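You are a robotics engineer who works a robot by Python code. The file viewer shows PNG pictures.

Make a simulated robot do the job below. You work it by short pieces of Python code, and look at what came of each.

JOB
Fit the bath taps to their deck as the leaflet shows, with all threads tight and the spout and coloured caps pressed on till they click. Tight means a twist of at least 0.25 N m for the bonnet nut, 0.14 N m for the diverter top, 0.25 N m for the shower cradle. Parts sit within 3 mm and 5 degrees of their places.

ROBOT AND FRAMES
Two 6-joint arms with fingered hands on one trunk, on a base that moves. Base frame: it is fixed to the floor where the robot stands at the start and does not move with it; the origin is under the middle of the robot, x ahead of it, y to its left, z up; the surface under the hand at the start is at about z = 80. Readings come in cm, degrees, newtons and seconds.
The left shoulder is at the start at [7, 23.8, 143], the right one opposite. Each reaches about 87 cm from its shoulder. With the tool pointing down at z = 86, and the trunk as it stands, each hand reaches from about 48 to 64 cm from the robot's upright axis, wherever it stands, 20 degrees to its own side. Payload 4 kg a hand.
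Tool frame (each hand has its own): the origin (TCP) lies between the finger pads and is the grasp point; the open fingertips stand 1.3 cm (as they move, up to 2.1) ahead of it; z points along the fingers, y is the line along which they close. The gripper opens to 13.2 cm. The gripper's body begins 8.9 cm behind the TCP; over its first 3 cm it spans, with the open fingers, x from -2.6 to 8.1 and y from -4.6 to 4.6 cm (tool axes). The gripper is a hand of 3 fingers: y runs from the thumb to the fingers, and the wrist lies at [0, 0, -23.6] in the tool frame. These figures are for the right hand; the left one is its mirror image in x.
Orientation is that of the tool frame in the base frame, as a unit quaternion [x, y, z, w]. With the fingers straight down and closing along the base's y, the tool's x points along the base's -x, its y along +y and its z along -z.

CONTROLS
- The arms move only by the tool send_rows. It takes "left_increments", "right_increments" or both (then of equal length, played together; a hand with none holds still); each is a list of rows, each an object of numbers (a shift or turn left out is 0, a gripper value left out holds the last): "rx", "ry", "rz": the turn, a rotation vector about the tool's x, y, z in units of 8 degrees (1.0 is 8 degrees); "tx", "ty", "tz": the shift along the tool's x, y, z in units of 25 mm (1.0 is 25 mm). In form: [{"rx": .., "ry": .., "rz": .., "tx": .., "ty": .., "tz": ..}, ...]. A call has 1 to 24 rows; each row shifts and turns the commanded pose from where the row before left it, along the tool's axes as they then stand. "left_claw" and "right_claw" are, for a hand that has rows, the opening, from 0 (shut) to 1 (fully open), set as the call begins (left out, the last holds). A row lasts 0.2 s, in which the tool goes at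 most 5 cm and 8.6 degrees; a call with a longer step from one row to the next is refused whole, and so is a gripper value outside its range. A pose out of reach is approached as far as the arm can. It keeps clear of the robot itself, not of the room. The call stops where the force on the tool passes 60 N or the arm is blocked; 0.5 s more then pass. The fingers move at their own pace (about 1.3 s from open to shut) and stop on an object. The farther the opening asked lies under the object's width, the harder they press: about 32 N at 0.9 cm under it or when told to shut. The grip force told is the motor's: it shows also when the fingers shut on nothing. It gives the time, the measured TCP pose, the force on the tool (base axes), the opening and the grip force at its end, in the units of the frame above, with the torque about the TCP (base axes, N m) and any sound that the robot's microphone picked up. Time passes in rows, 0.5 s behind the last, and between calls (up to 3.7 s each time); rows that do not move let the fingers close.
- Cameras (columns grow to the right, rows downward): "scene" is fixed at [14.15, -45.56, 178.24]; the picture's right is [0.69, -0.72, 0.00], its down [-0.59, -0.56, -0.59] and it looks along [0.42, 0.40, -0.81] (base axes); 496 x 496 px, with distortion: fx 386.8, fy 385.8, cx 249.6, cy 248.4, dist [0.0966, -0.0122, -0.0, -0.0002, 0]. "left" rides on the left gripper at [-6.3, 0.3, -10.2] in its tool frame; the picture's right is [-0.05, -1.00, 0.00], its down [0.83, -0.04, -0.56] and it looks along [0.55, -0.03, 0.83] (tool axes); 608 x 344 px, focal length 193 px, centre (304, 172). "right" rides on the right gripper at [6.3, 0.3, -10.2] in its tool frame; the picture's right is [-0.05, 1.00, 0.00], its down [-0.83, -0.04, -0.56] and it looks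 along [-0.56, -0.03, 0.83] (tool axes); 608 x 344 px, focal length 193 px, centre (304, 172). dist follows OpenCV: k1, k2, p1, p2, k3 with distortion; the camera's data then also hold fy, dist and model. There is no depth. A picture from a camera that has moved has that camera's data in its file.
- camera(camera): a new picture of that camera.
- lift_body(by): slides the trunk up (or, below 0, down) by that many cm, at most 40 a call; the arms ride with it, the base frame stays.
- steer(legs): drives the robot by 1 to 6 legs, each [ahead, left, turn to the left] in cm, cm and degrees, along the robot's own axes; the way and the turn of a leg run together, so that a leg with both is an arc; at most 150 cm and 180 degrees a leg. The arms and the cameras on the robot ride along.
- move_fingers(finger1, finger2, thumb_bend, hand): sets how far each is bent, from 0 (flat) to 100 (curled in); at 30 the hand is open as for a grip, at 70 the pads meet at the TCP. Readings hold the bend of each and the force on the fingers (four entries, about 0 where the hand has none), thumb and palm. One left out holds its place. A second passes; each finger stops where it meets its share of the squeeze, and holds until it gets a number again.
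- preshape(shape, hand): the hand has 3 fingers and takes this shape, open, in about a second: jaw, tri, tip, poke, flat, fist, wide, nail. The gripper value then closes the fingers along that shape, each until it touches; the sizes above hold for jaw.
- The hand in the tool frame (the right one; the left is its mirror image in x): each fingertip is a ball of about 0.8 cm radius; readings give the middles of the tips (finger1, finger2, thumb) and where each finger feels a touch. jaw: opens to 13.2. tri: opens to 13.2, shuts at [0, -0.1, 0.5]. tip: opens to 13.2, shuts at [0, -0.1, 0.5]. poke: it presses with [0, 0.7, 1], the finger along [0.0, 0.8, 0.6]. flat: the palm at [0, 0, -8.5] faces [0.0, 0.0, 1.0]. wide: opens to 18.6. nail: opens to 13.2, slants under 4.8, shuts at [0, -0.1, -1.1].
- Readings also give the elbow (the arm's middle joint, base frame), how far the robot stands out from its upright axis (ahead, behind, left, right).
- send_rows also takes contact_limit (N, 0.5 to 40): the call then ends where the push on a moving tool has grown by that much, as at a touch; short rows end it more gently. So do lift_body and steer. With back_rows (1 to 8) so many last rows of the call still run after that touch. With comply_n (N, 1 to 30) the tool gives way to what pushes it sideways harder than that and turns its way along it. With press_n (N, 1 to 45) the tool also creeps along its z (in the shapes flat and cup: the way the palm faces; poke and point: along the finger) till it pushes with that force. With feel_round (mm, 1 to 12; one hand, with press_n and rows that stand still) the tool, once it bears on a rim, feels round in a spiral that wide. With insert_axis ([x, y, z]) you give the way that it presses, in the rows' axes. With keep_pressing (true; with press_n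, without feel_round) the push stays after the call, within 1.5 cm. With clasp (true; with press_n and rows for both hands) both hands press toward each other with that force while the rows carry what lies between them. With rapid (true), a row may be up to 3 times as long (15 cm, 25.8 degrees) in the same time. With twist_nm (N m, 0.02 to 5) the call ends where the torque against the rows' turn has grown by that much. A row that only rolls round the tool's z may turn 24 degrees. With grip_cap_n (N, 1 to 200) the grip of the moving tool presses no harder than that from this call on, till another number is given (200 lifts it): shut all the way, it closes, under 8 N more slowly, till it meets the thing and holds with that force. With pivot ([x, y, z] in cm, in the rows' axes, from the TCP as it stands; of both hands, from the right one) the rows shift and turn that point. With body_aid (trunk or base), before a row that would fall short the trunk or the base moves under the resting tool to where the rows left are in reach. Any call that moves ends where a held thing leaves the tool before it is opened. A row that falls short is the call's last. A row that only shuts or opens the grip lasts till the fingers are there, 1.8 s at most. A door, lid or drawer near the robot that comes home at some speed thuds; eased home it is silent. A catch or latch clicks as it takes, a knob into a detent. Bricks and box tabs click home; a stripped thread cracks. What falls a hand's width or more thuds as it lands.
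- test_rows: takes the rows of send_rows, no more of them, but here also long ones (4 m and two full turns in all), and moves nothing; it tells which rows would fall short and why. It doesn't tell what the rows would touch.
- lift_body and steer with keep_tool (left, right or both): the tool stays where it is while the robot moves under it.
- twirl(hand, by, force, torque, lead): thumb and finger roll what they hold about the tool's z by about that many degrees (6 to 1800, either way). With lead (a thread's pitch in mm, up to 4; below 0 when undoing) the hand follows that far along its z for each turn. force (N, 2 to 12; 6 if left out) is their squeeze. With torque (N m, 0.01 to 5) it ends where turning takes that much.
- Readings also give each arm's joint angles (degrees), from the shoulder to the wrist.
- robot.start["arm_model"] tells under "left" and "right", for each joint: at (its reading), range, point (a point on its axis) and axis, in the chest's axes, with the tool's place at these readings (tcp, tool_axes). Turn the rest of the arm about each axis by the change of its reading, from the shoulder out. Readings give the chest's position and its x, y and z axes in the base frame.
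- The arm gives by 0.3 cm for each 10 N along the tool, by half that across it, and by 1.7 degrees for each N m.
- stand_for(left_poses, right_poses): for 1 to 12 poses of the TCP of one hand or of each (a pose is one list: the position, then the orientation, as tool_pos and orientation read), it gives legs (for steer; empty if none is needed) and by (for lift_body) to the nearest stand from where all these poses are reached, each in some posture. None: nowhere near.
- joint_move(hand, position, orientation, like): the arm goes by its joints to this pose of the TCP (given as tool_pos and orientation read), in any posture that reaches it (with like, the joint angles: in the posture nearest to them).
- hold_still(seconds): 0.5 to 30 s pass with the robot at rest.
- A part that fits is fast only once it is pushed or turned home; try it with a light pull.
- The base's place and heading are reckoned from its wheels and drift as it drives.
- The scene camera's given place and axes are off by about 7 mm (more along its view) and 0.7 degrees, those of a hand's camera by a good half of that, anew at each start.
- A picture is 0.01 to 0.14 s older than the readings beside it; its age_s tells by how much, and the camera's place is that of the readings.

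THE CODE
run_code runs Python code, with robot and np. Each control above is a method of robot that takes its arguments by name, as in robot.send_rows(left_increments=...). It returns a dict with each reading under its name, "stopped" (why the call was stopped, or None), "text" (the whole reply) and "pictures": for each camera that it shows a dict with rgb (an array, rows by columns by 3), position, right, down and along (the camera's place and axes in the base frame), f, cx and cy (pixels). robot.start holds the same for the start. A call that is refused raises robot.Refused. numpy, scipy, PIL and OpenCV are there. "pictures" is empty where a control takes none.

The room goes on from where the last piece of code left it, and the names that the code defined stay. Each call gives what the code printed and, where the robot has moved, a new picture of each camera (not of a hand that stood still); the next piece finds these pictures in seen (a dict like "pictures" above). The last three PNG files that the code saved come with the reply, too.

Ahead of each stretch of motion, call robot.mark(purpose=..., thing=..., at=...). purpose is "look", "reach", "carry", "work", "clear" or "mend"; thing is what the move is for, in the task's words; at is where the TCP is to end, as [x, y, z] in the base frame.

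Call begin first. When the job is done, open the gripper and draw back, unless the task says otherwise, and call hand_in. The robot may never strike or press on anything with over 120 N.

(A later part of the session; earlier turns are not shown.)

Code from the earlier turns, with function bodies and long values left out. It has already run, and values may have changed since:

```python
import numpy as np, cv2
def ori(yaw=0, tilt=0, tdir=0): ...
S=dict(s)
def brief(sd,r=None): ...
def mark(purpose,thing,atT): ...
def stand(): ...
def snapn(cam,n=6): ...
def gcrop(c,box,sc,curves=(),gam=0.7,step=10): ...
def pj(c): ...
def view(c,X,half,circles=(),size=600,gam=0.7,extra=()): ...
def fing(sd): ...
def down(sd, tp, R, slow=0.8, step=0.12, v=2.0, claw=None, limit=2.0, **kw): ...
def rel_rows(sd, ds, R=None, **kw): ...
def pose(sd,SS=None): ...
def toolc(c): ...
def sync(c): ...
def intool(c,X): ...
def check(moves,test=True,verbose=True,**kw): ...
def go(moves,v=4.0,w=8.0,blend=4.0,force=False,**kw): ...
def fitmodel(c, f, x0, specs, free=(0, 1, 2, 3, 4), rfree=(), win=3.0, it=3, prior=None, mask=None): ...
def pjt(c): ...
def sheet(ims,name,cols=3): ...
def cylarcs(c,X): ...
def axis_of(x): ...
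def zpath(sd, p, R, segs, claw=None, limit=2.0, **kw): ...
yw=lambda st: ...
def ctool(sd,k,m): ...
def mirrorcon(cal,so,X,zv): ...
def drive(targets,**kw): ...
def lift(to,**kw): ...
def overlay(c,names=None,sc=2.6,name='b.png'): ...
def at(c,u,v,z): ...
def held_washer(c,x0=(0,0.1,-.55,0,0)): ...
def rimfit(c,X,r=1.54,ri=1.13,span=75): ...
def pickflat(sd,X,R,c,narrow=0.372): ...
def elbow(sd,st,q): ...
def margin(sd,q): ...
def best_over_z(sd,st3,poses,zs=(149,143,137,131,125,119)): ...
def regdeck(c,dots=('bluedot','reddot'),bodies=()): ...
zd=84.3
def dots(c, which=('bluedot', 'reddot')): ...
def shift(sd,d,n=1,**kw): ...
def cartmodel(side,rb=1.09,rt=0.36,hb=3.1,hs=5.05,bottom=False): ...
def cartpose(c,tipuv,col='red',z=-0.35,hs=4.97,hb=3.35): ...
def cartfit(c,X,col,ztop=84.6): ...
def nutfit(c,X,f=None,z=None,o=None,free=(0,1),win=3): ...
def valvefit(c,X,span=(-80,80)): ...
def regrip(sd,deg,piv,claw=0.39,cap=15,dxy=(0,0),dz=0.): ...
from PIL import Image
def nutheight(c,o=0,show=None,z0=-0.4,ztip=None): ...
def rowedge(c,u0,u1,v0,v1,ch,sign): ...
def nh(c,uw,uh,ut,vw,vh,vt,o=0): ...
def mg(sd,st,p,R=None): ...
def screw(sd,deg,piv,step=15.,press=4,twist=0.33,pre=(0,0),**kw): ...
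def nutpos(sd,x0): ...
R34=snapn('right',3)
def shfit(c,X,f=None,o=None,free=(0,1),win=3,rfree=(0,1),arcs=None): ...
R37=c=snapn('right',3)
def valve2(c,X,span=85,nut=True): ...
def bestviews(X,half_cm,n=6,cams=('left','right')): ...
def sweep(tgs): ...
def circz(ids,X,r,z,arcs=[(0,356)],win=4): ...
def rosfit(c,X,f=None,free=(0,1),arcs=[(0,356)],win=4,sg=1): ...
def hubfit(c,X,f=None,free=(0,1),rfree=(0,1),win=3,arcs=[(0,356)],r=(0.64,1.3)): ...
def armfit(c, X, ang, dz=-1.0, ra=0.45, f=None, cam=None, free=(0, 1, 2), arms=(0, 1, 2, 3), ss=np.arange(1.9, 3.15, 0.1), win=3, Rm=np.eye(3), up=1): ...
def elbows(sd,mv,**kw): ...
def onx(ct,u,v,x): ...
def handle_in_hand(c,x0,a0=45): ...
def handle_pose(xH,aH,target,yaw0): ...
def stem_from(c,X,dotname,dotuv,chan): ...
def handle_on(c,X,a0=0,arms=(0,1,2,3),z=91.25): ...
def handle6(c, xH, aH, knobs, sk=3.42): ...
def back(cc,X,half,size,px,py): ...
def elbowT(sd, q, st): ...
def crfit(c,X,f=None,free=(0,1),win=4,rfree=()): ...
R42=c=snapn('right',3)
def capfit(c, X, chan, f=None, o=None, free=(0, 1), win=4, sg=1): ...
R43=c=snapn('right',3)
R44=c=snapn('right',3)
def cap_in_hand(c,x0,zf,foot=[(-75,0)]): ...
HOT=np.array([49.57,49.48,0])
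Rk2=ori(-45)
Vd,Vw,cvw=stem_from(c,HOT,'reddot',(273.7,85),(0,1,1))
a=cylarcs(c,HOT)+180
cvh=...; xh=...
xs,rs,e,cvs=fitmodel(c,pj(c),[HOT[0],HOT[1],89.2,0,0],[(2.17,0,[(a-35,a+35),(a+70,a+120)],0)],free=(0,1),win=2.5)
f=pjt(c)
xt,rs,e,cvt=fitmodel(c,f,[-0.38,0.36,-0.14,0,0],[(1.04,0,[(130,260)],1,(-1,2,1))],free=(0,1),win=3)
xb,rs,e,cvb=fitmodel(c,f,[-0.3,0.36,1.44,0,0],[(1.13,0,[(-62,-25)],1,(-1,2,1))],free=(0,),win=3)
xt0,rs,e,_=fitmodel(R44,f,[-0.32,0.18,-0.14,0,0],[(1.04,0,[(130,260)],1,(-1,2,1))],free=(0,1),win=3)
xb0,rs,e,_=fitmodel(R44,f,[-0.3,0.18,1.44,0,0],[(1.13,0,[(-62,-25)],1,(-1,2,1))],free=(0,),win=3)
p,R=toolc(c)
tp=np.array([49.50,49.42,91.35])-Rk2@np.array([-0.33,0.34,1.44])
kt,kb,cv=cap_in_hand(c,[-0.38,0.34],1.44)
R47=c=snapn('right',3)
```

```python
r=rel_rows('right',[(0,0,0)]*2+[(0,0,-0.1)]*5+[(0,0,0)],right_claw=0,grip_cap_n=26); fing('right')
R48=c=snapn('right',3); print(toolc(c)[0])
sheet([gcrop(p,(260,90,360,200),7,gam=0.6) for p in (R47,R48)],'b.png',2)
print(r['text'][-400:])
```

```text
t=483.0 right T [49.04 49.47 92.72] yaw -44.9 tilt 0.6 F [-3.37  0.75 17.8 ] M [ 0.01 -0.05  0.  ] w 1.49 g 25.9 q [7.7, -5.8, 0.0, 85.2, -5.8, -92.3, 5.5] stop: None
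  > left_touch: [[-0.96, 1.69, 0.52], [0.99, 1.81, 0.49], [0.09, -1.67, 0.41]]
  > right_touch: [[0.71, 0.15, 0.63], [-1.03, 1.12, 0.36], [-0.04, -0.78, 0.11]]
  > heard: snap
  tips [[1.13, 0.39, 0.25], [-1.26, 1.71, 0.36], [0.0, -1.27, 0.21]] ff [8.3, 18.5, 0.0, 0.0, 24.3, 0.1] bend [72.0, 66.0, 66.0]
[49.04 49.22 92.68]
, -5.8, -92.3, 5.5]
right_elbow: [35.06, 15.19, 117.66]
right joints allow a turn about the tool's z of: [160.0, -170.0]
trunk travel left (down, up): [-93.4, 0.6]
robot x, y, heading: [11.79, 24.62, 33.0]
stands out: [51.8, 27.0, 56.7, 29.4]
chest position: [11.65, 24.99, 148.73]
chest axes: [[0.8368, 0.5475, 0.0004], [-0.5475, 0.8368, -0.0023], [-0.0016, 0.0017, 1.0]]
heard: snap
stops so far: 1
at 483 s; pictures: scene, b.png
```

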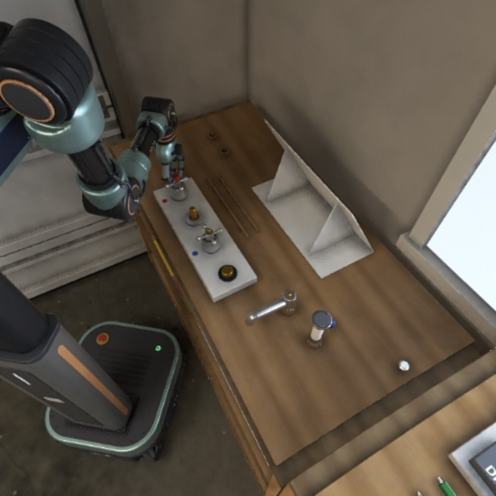

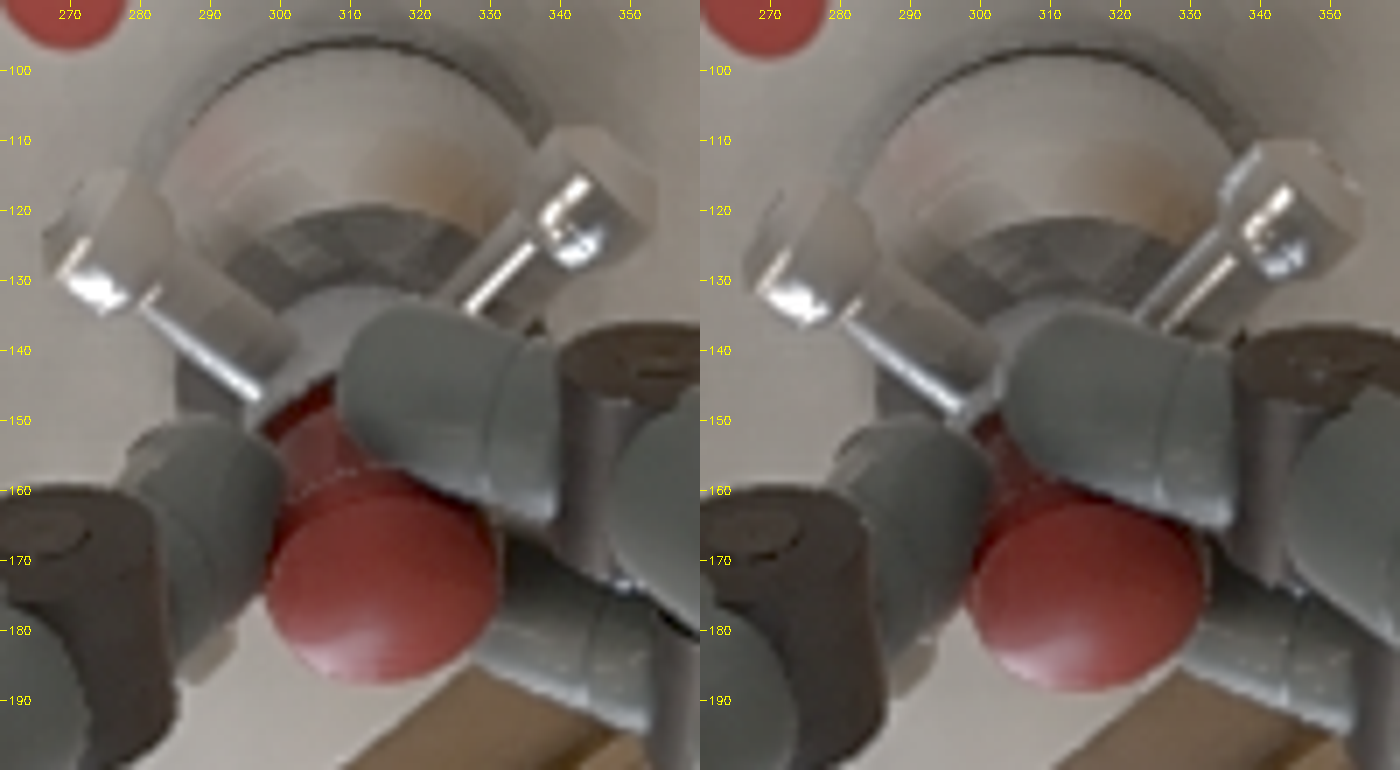

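```python
r=rel_rows('right',[(-0.02,0,0.3),(0,0,0.25),(0,0,0.2),(0,0,0),(0,0,0)]); fing('right'); print(r.get('right_mean force'))
```

```text
t=484.1 right T [48.98 49.42 92.73] yaw -44.9 tilt 0.3 F [0.21 0.69 1.9 ] M [ 0.03 -0.05  0.01] w 1.4 g 26.3 q [7.4, -6.0, 0.0, 86.0, -6.1, -93.0, 5.4] stop: None
  > left_touch: [[-0.85, 1.68, 0.48], [1.04, 1.86, 0.45], [0.05, -1.77, 0.47]]
  > right_touch: [[0.75, 0.38, 0.44], [-1.01, 1.24, 0.37], [-0.2, -0.72, 0.25]]
  tips [[1.19, 0.48, 0.3], [-1.19, 1.64, 0.39], [0.0, -1.27, 0.21]] ff [4.8, 19.1, 0.0, 0.1, 21.2, 0.0] bend [72.0, 65.0, 66.0]
[-0.44, 0.96, 2.1]
at 484 s; pictures: scene
```

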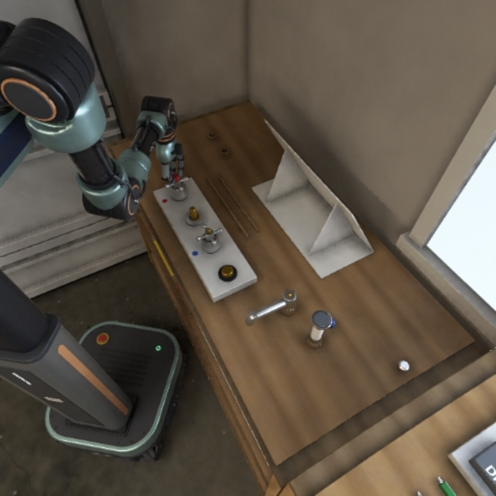

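```python
r=rel_rows('right',[(0,0,0.14),(0,0,0.14),(0,0,0),(0,0,0)]); print(r.get('right_mean force'))
if r['right_mean force'][2]<-1.8:
    mark('clear','red cap',[50,47,97])
    r=rel_rows('right',[(0,0,0),(0,0,0),(0,0,1.2),(0,0,1.6)],right_claw=0.31,grip_cap_n=200)
    R49=c=snapn('right',3); X,a,cv=handle_on(c,HOT,z=91.3)
    Image.fromarray(gcrop(c,(250,75,380,205),7,cv,gam=0.6)).save('b.png')
```

```text
t=485.1 right T [48.98 49.42 92.78] yaw -44.9 tilt 0.3 F [ 0.19  1.1  -2.2 ] M [-0.02 -0.08  0.04] w 1.38 g 26.0 q [7.3, -6.1, 0.0, 86.1, -6.1, -93.2, 5.4] stop: None
  > left_touch: [[-0.92, 1.7, 0.54], [1.05, 1.83, 0.52], [0.12, -1.72, 0.41]]
  > right_touch: [[0.63, 0.45, 0.33], [-1.02, 1.31, 0.41], [-0.13, -0.68, 0.23]]
[0.14, 1.32, -2.51]
t=487.2 right T [49.09 49.3  95.8 ] yaw -44.9 tilt 0.3 F [ 0.32 -0.01 -0.2 ] M [ 0.02  0.03 -0.02] w 3.96 g 0.1 q [7.3, -6.4, 0.0, 91.4, -6.4, -98.5, 4.8] stop: None
  > left_touch: [[-0.88, 1.71, 0.51], [0.95, 1.81, 0.49], [0.15, -1.65, 0.42]]
hub [49.68 49.29 91.3 ] 0.41 arms at 4.4 1.26
at 487 s; pictures: scene, right, b.png
```

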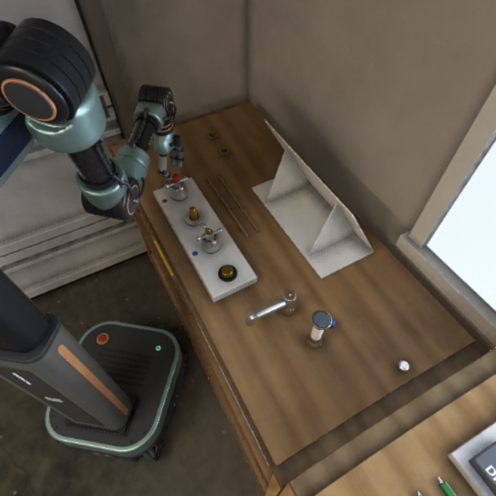

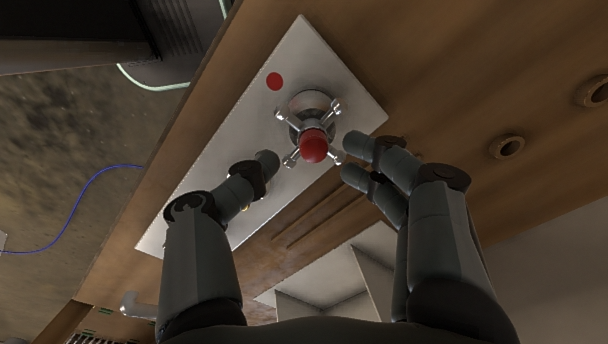

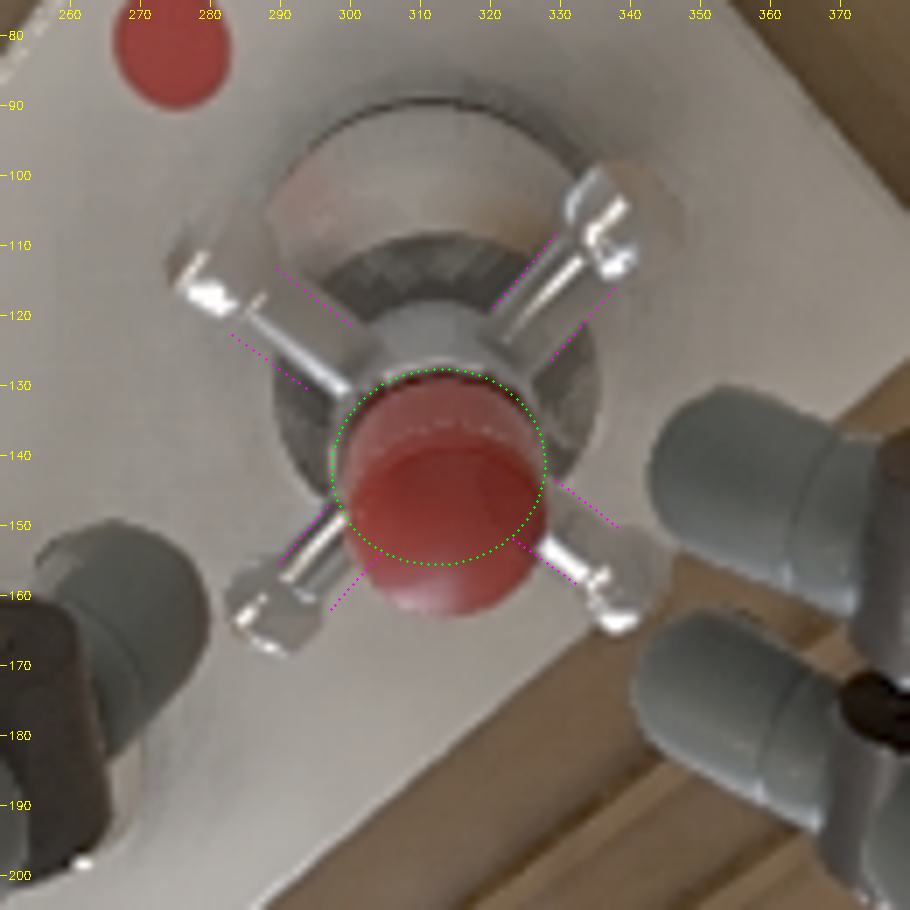

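```python
c=R49=snapn('right',8)
ims=[gcrop(c,(int(u-16),int(v-16),int(u+16),int(v+16)),14,gam=0.6,step=5) for u,v in ((282.5,113.5),(339,106.5),(289.3,161.5),(337.5,158))]
sheet(ims,'b.png',4)
def knobdir(c,ks,z=90.3):
    P=np.array([at(c,u,v,z) for u,v in ks]); m=P.mean(0); d=P-m
    a=(np.degrees(np.arctan2(d[:,1],d[:,0]))+45)%90-45; print('centre',m,'r',np.hypot(d[:,0],d[:,1]).round(2),'angles',a.round(1),'mean',a.mean().round(1)); return a.mean()
knobdir(c,[(282.5,113.5),(339,106.5),(289.3,161.5),(337.5,158)])
A_=at(c,301.5,13.5,84.3); B_=at(c,134.5,250.5,84.3); print('deck front edge',np.degrees(np.arctan2(*(A_-B_)[[1,0]]))-90)
```

```text
centre [49.62 49.33 90.3 ] r [3.23 3.38 3.3  3.28] angles [2.7 3.3 2.5 1.3] mean 2.4
deck front edge -0.03920000861455719
at 487 s; pictures: b.png
```

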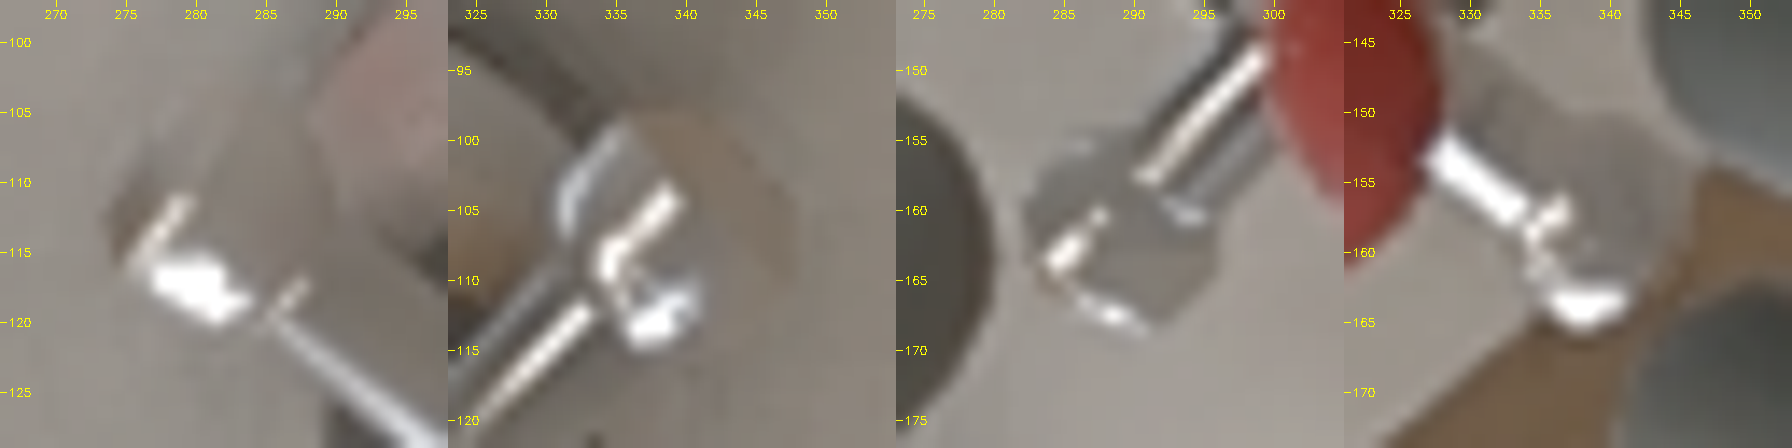

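```python
knobdir(c,[(281.7,111.7),(339.3,106.2),(289.2,161.5),(338.3,157.5)])
for cc in (R42,R43):
    xt,rs,e,cvt=fitmodel(cc,pj(cc),[67.0,-11.6,82.83,0,0],[(1.04,0,[(0,356)],0)],free=(0,1),win=4); print(xt[:3],e)
BC=xt[:3].copy()
Rb=ori(-163); gk=np.r_[BC[:2],82.7]-0.15*Rb[:,1]
mv={'right':[(np.array([60,27,96.]),ori(-60)),(np.array([65.5,8,92.]),ori(-80)),(np.array([68,-4,90.]),ori(-125)),(gk+[0.5,0.8,7.0],Rb),(gk+[0,0,6.7],Rb)]}
print(check(mv,blend=3)); print(mg('right',(*stand()[:3],144.6),gk,Rb))
ims=[view(cc,[60.4,-13.6,93],70,circles=[(60.4,-13.6,94.9,2.45),(60.4,-13.6,92.5,2.45),(60.4,-13.6,88,1.2)],size=600) for cc in (R42,R34,R37)]
sheet(ims,'b.png',3)
```

```text
centre [49.59 49.38 90.3 ] r [3.34 3.37 3.36 3.33] angles [2.2 2.8 2.9 1.9] mean 2.5
[ 67.11 -11.46  82.83] 0.11350409617006811
[ 66.99 -11.67  82.83] 0.07970083721426176
right 24 rows, ik 0.02 dq 8 end [-35.  61.   0.  46.  99. -46.  67.] min [-38.  -6.   0.  46.  -6. -99.   5.] max [  7.  66.   0. 101.  99. -46.  70.] elbow l -6.0 23.0 z 117.0
True
(np.float64(17.30080133322236), array([-25.42,  55.86,   0.  ,  37.3 ,  92.5 , -48.52,  61.63]))
at 487 s; pictures: scene, b.png
```

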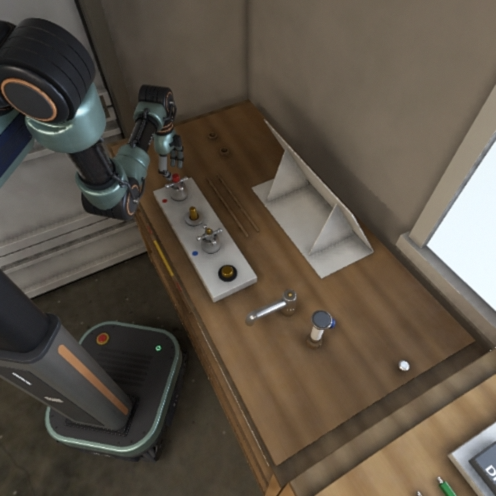

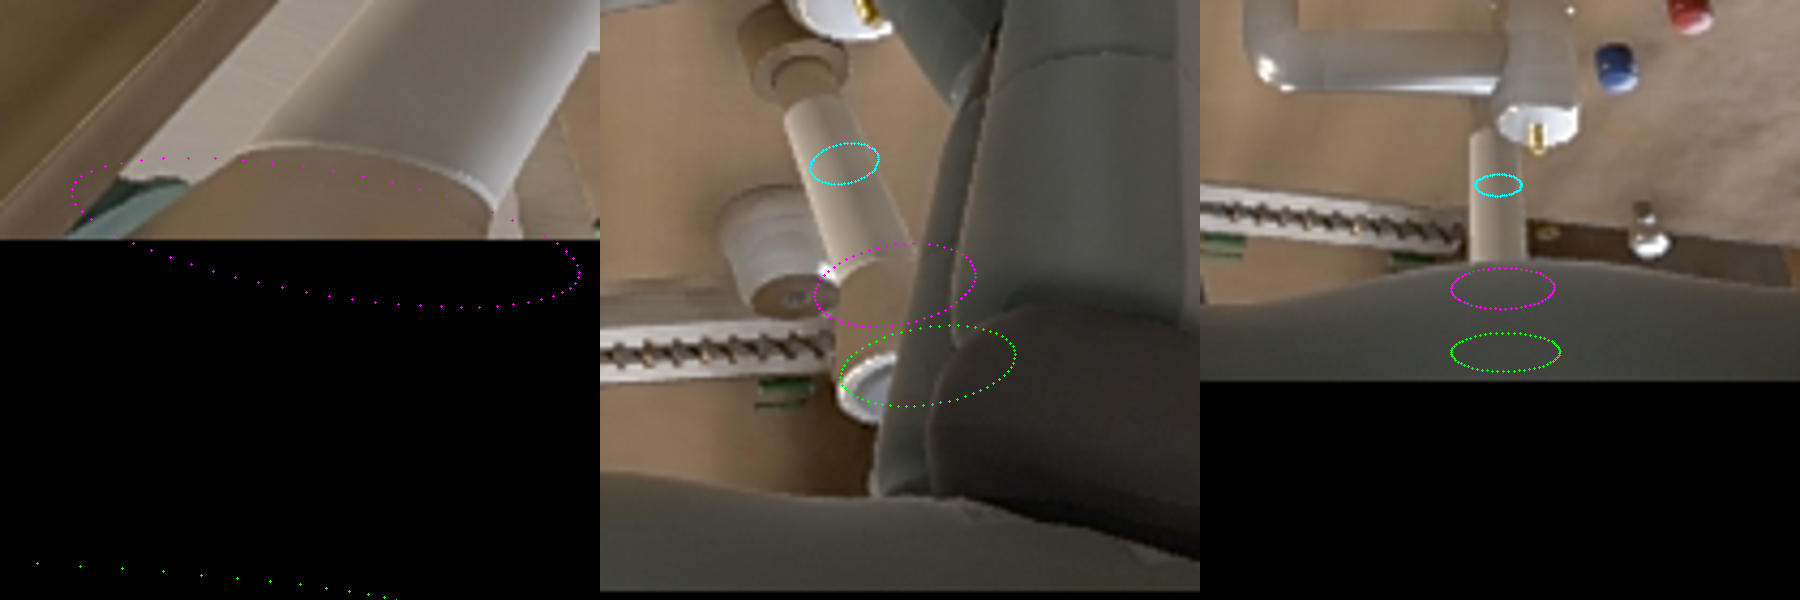

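```python
mark('reach','blue cap',gk)
r=go(mv,blend=3)
r=lift(144.6,contact_limit=6); brief('right')
R50=c=snapn('right',3)
xt,rs,e,cvt=fitmodel(c,pj(c),[BC[0],BC[1],82.83,0,0],[(1.04,0,[(0,356)],0)],free=(0,1),win=5); print(xt[:3],e,intool(c,xt[:3]))
x,rs,e,cv=capfit(c,[xt[0],xt[1],81.25],(2,0,-1),win=3); print(x[:3],e,intool(c,x[:3]))
Image.fromarray(view(c,x[:3]+[0,0,.7],35,extra=cvt+cv,size=700)).save('b.png')
```

```text
t=493.3 right T [ 66.84 -11.5   89.39] yaw -163.3 tilt 0.3 F [0.36 0.53 1.1 ] M [-0.01  0.03 -0.02] w 3.96 g 0.2 q [-37.3, 61.7, 0.0, 48.3, 99.6, -45.6, 68.0] stop: None
  > left_touch: [[-0.89, 1.7, 0.6], [1.01, 1.94, 0.49], [0.14, -1.56, 0.36]]
chest 144.81 stop: None
  > left_touch: [[-0.92, 1.72, 0.52], [0.9, 1.89, 0.51], [0.12, -1.67, 0.43]]
t=496.5 right T [ 66.67 -11.41  85.19] yaw -163.3 tilt 0.3 F [-0.44  0.07  0.2 ] M [-0.02 -0.01 -0.02] w 3.96 g 0.0 q [-36.3, 61.1, 0.0, 47.7, 98.8, -45.8, 67.8] stop: None
[ 67.16 -11.44  82.83] 0.33305114261891455 [0.31 0.3  2.38]
[ 67.16 -11.42  81.25] 0.16049074239244857 [0.33 0.28 3.96]
at 497 s; pictures: scene, right, left, b.png
```

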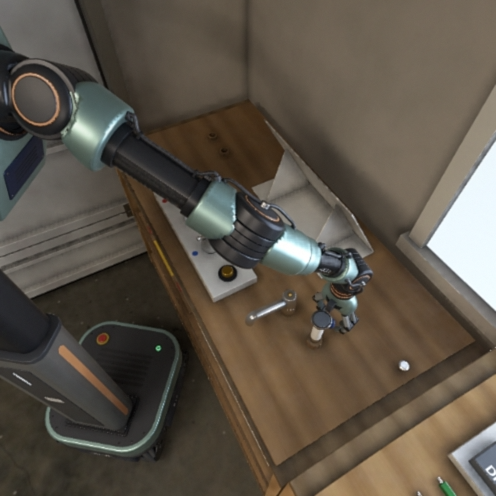

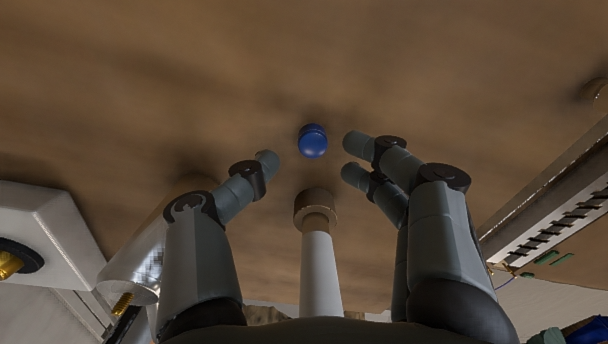

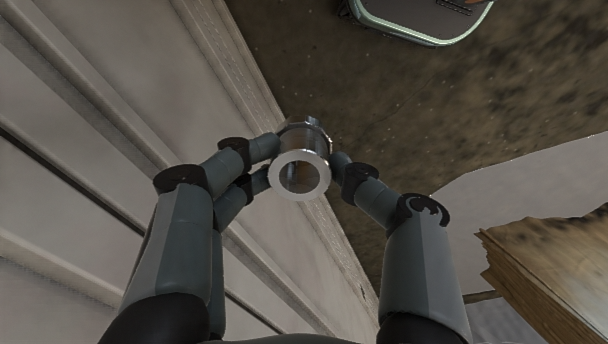

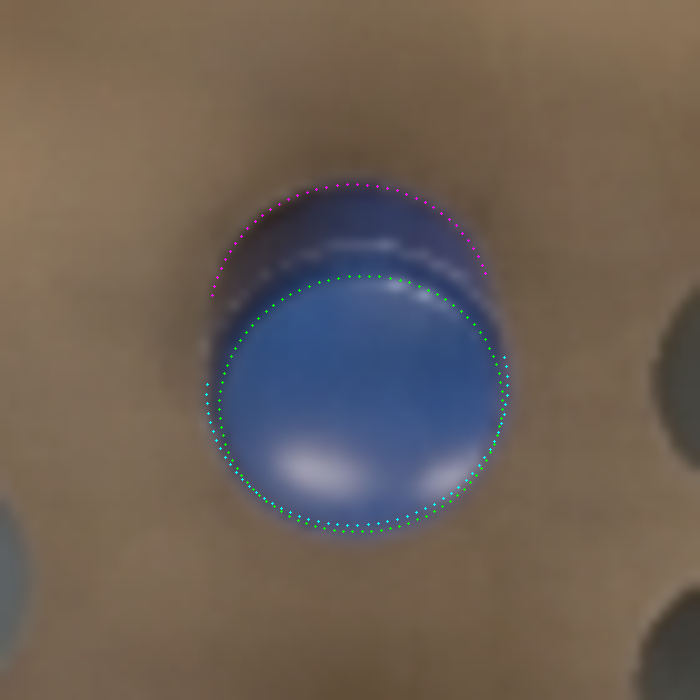

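```python
sync(c); X=0.5*(x[:3]+xt[:3]); Rb=ori(-163.3); tp=np.r_[X[:2],82.68]-0.2*Rb[:,1]
r=down('right',tp,Rb,slow=0.5,step=0.17,v=1.2,limit=2.5)
R51=c=snapn('right',3)
zf=0.5*(toolc(c)[0][2]+pose('right')[0][2])-81.25; print(zf)
kt,kb,cv=cap_in_hand(c,[0,0.2],zf,foot=[(-70,70)])
Image.fromarray(gcrop(c,(265,110,360,205),8,cv)).save('b.png')
```

```text
t=498.9 right T [ 67.01 -11.5   82.59] yaw -163.1 tilt 0.4 F [-0.29 -0.09  0.2 ] M [-0.01 -0.02 -0.04] w 4.08 g 0.0 q [-25.1, 55.7, 0.0, 37.3, 91.8, -48.4, 62.2] stop: stopped in row 5 (right hand): the force on the tool changed by as much as was asked; the commanded pose now lies on the row's line, as far along as the tool got
  > left_touch: [[-0.89, 1.65, 0.51], [1.03, 1.91, 0.51], [0.14, -1.6, 0.38]]
1.4091239933278246
top [ 0.05  0.14 -0.17] 0.18 foot [0.08 0.14 1.41] 0.1
at 499 s; pictures: scene, right, b.png
```

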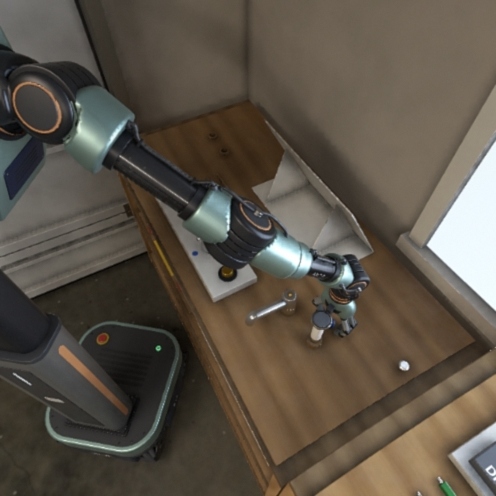

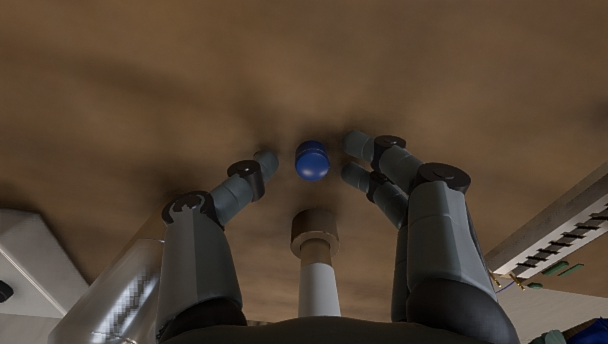

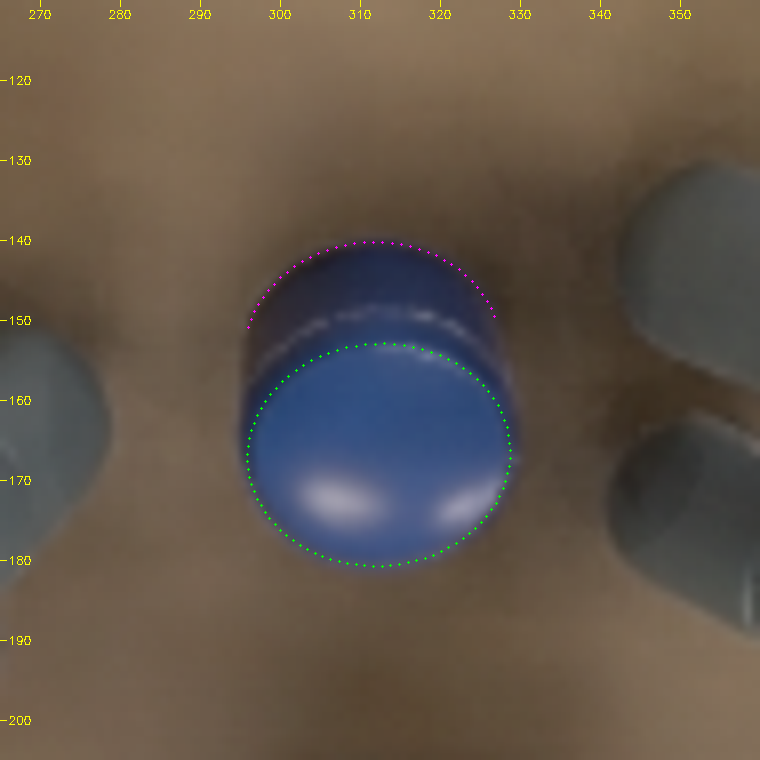

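```python
r=rel_rows('right',[(0,0,0.08)]+[(0,0,0)]*6,right_claw=0,grip_cap_n=9); fing('right')
zf=0.5*(pose('right')[0][2]-81.25+1.41)
assert 1.2<S['right_gripper_width']<2.3 and S['right_finger_force']>4
mark('carry','blue cap',[49.4,25.45,93])
r=lift(149); brief('right'); fing('right')
R52=c=snapn('right',3)
kt,kb,cv=cap_in_hand(c,[0,0.15],zf,foot=[(-70,-10)])
Image.fromarray(gcrop(c,(265,110,360,205),8,cv)).save('b.png')
```

```text
t=500.8 right T [ 67.01 -11.54  82.64] yaw -163.1 tilt 0.4 F [0.35 0.21 0.1 ] M [-0.03  0.01 -0.03] w 1.61 g 6.1 q [-25.1, 55.8, 0.0, 37.3, 91.9, -48.4, 62.1] stop: None
  > left_touch: [[-0.84, 1.7, 0.58], [0.97, 1.95, 0.48], [0.15, -1.63, 0.41]]
  > right_touch: [[0.82, 1.02, 0.42], [-0.94, 1.09, 0.52], [-0.12, -0.92, 0.41]]
  tips [[1.13, 1.49, 0.48], [-1.2, 1.56, 0.58], [0.03, -1.65, 0.38]] ff [2.8, 2.7, 0.0, 0.0, 5.1, 0.2] bend [66.0, 65.0, 65.0]
chest 148.98 stop: None
  > left_touch: [[-0.97, 1.75, 0.52], [0.99, 1.91, 0.48], [0.08, -1.55, 0.41]]
  > right_touch: [[0.75, 1.01, 0.53], [-0.85, 1.1, 0.47], [-0.07, -0.84, 0.4]]
t=502.0 right T [ 67.06 -11.49  86.82] yaw -163.1 tilt 0.4 F [-0.27  0.54 -0.4 ] M [-0.   -0.03  0.01] w 1.59 g 6.3 q [-25.4, 55.8, 0.0, 37.7, 91.9, -48.2, 62.5] stop: None
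  tips [[1.13, 1.49, 0.48], [-1.2, 1.56, 0.58], [0.03, -1.65, 0.38]] ff [2.7, 2.8, 0.0, 0.1, 5.3, 0.1] bend [66.0, 65.0, 65.0]
top [-0.02  0.25 -0.18] 0.3 foot [0.07 0.25 1.4 ] 0.21
at 502 s; pictures: scene, right, left, b.png
```

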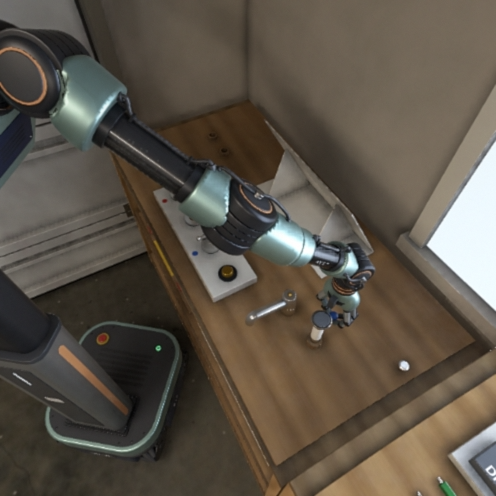

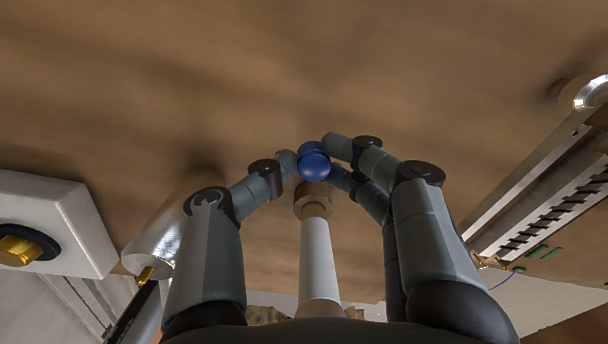

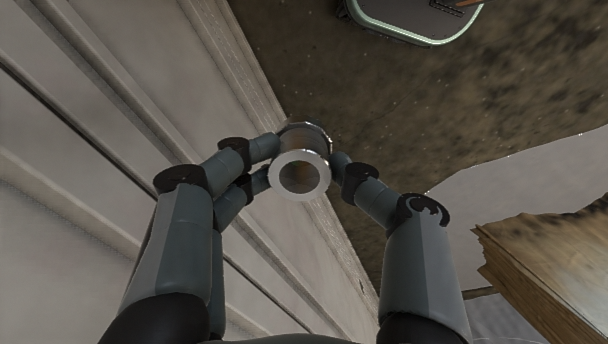

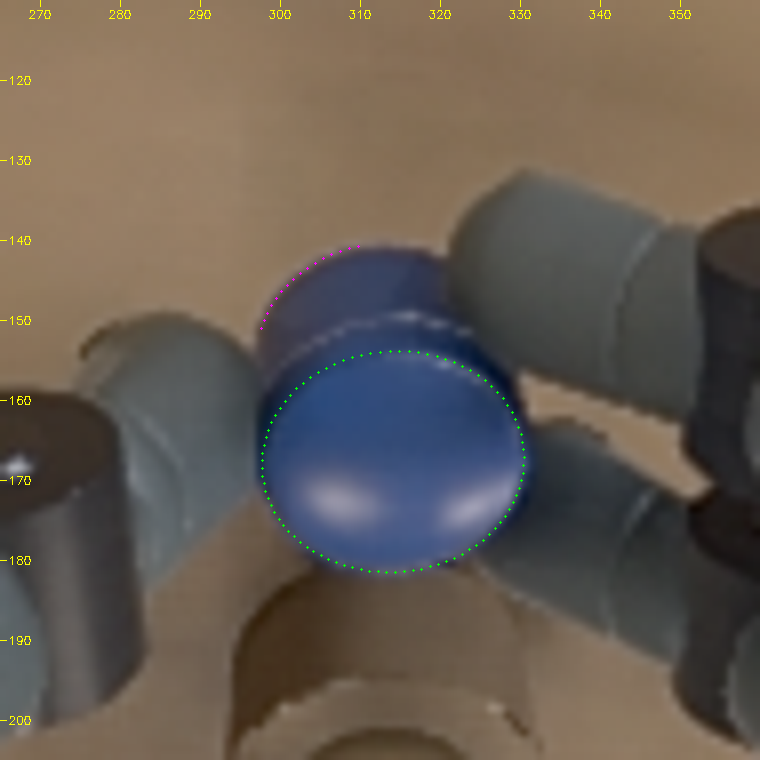

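```python
pcK=np.array([0.0,0.23,1.38]); COLD=np.array([49.39,25.45,0]); Rk2=ori(-135); tp=COLD+[0,0,94.0]-Rk2@pcK
mv={'right':[(np.array([68.2,-5,88.]),ori(-150)),(np.array([65,8,92.]),Rk2),(np.array([56,21,95.8]),Rk2),(tp,Rk2)]}
print(check(mv,blend=3))
r=go(mv,blend=3); fing('right')
R53=c=snapn('right',3)
kt,kb,cv=cap_in_hand(c,kt,1.38,foot=[(-70,-10)])
a=cylarcs(c,COLD)+180
xw,rs,e,cvw=fitmodel(c,pj(c),[COLD[0],COLD[1],zd,0,0],[(2.76,0.1,[(a-40,a+40)],1)],free=(0,1),win=3.5); print('washer',xw[:3],round(e,2))
xh,rs,e,cvh=fitmodel(c,pj(c),[xw[0],xw[1],91.3,0,0],[(1.29,0,[(a-40,a+100)],0),(1.3,-2.08,[(a-30,a+30)],0)],free=(0,1),win=2.5); print('hub',xh[:3],e)
xs,rs,e,cvs=fitmodel(c,pj(c),[xw[0],xw[1],89.2,0,0],[(2.17,0,[(a-25,a+25),(a+70,a+120)],0)],free=(0,1),win=2.5); print('shroud',xs[:3],e)
p,R=toolc(c); print(p,'cap foot at',p+R@pcK)
Image.fromarray(gcrop(c,(260,80,370,195),8,cv+cvw+cvh+cvs,gam=0.6)).save('b.png')
```

```text
right 13 rows, ik 0.02 dq 10 end [-27.  34.   0. 117.  30. -86. 110.] min [-37.  34.   0.  38.  30. -86.  62.] max [-25.  65.   0. 117.  92. -48. 112.] elbow l -6.0 -2.0 z 124.0
True
t=505.7 right T [49.36 25.54 95.66] yaw -135.0 tilt 0.5 F [0.2  0.37 0.3 ] M [-0.03 -0.01  0.  ] w 1.56 g 5.9 q [-28.6, 35.7, 0.0, 118.0, 30.9, -84.5, 111.2] stop: None
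  > left_touch: [[-0.95, 1.68, 0.49], [0.97, 1.89, 0.43], [0.07, -1.6, 0.44]]
  > right_touch: [[0.67, 1.01, 0.59], [-0.8, 1.11, 0.51], [-0.15, -0.89, 0.38]]
  tips [[1.13, 1.49, 0.48], [-1.2, 1.56, 0.58], [0.03, -1.65, 0.38]] ff [2.3, 3.2, 0.0, 0.1, 4.9, 0.1] bend [66.0, 65.0, 65.0]
top [ 0.02  0.27 -0.2 ] 0.35 foot [0.09 0.27 1.38] 0.13
washer [49.67 25.57 84.3 ] 0.26
hub [49.49 25.4  91.3 ] 0.35609988486508
shroud [49.57 25.41 89.2 ] 0.07659137892986191
[49.38 25.52 95.73] cap foot at [49.55 25.37 94.35]
at 506 s; pictures: scene, right, b.png
```

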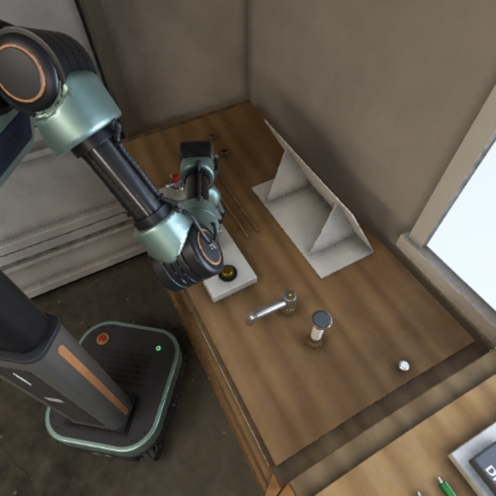

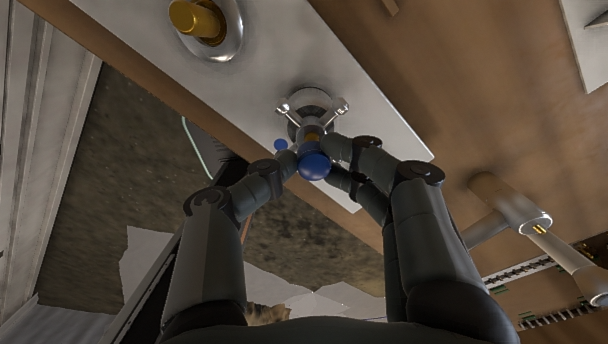

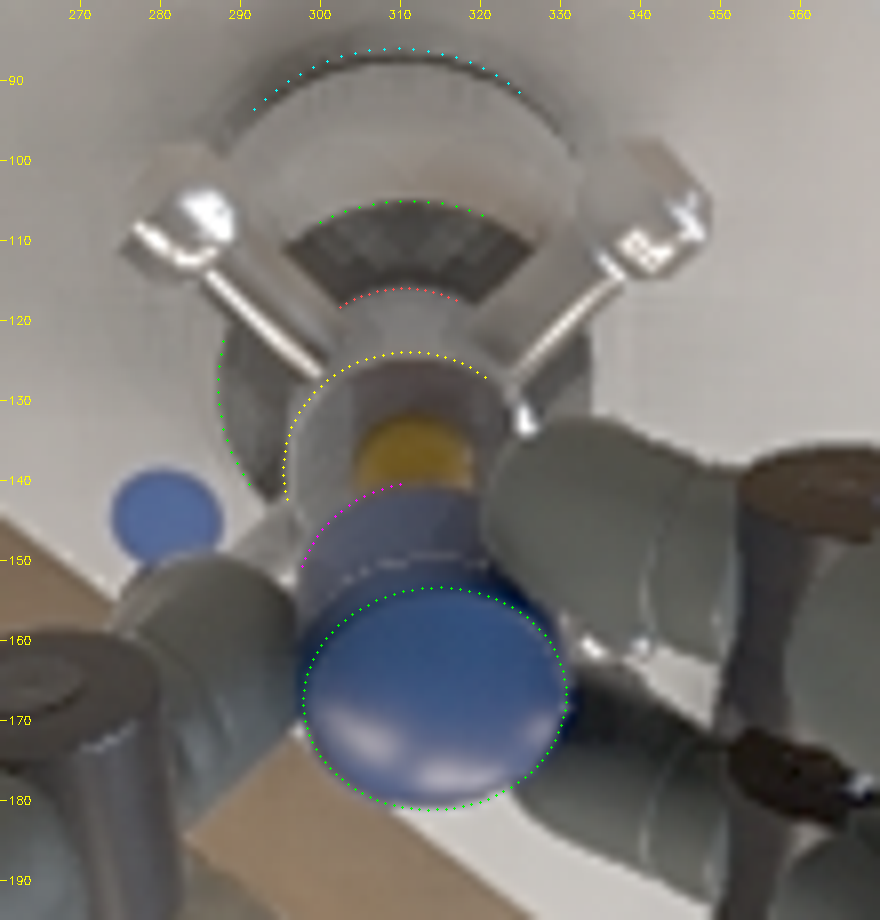

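```python
sync(c); tp=np.array([49.54,25.43,91.35])-Rk2@np.array([0.04,0.26,1.38])
r=zpath('right',tp,Rk2,[(1.6,0.35),(-0.1,0.14)],limit=3.5); fing('right')
R54=c=snapn('right',3); print(toolc(c)[0])
Image.fromarray(gcrop(c,(250,75,380,205),7,gam=0.6)).save('b.png')
```

```text
t=509.3 right T [49.2  25.54 93.11] yaw -135.0 tilt 0.2 F [ 1.98 -1.7   0.2 ] M [-0.02  0.   -0.02] w 1.56 g 9.0 q [-27.0, 30.7, 0.0, 113.2, 27.2, -83.4, 106.9] stop: stopped in row 16 (right hand): the force on the tool changed by as much as was asked; the commanded pose now lies on the row's line, as far along as the tool got
  > left_touch: [[-0.88, 1.71, 0.48], [1.01, 1.77, 0.47], [0.09, -1.71, 0.46]]
  > right_touch: [[0.83, 0.83, 0.49], [-0.78, 1.09, 0.43], [-0.25, -0.93, 0.36]]
  above ref: 0.38 18 rows
  tips [[1.24, 1.47, 0.45], [-1.2, 1.56, 0.58], [0.03, -1.65, 0.38]] ff [4.1, 5.6, 0.1, 0.1, 6.7, 0.1] bend [66.0, 65.0, 65.0]
[49.35 25.62 93.19]
at 509 s; pictures: scene, right, b.png
```

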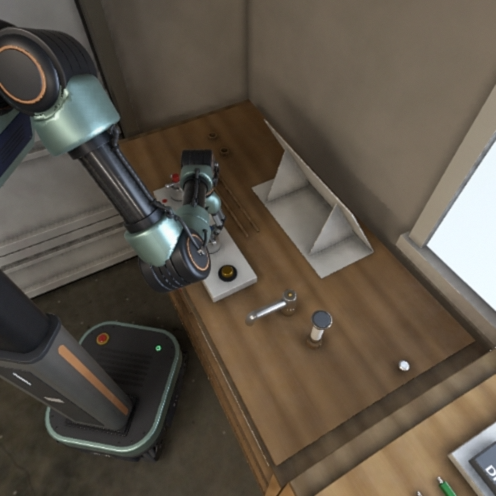

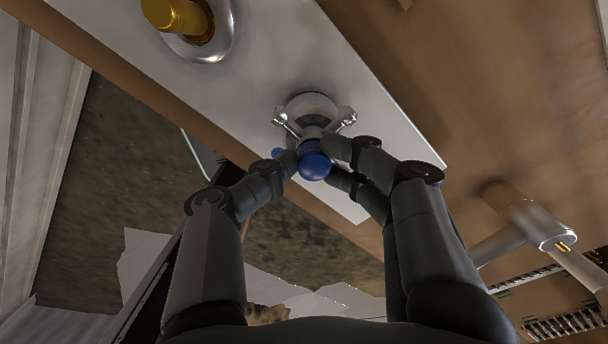

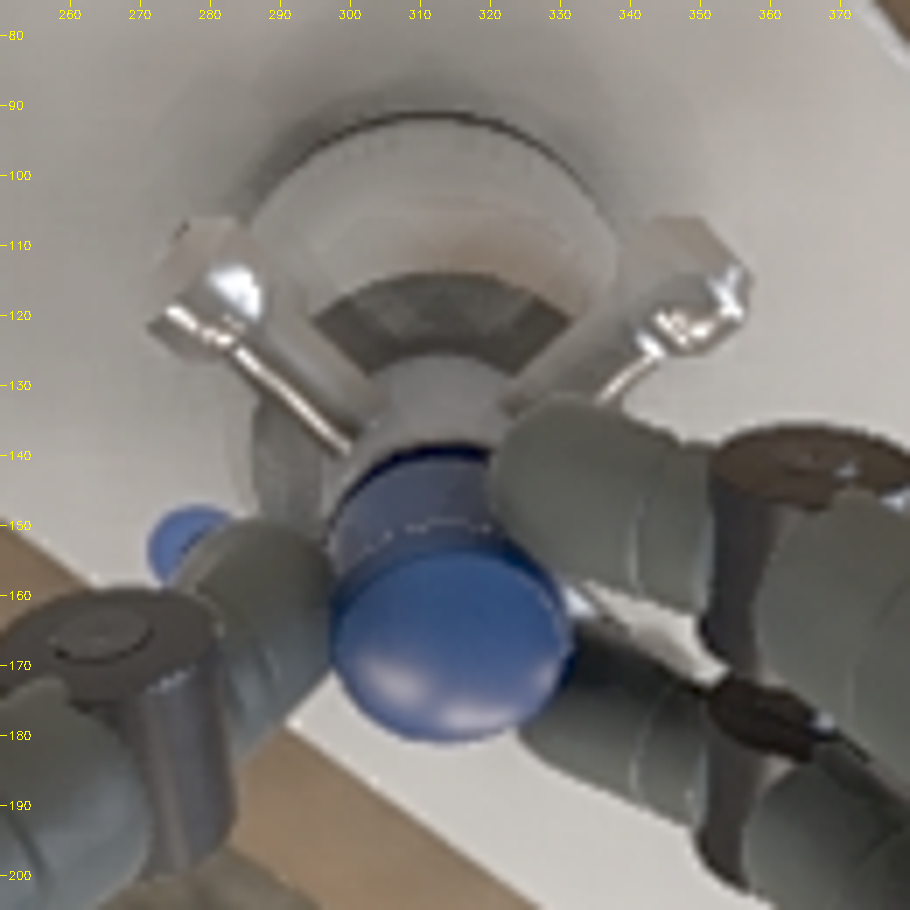

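```python
mark('work','blue cap',tp)
r=rel_rows('right',[(0.06,-0.05,-0.05),(0,0,-0.1),(0,0,-0.1)]+[(0,0,-0.1)]*10+[(0,0,0)],right_claw=0,grip_cap_n=24); fing('right')
R55=c=snapn('right',3); print(toolc(c)[0])
sheet([gcrop(p,(260,90,360,200),7,gam=0.6) for p in (R54,R55)],'b.png',2)
```

```text
t=512.2 right T [49.3  25.56 92.71] yaw -134.9 tilt 0.6 F [ 2.98 -3.27 24.  ] M [-0.14 -0.13 -0.04] w 1.71 g 24.3 q [-26.7, 29.6, 0.0, 112.4, 25.8, -83.0, 106.1] stop: None
  > left_touch: [[-0.88, 1.75, 0.49], [1.01, 1.78, 0.55], [0.1, -1.73, 0.42]]
  > right_touch: [[0.8, 0.99, 0.56], [-0.69, 1.24, 0.62], [-0.05, -0.8, 0.33]]
  > heard: snap
  tips [[1.12, 1.29, 0.46], [-1.18, 1.53, 0.39], [0.01, -1.31, 0.33]] ff [22.7, 21.8, 0.0, 0.0, 24.1, 0.1] bend [67.0, 67.0, 66.0]
[49.35 25.62 92.69]
at 512 s; pictures: scene, right, b.png
```

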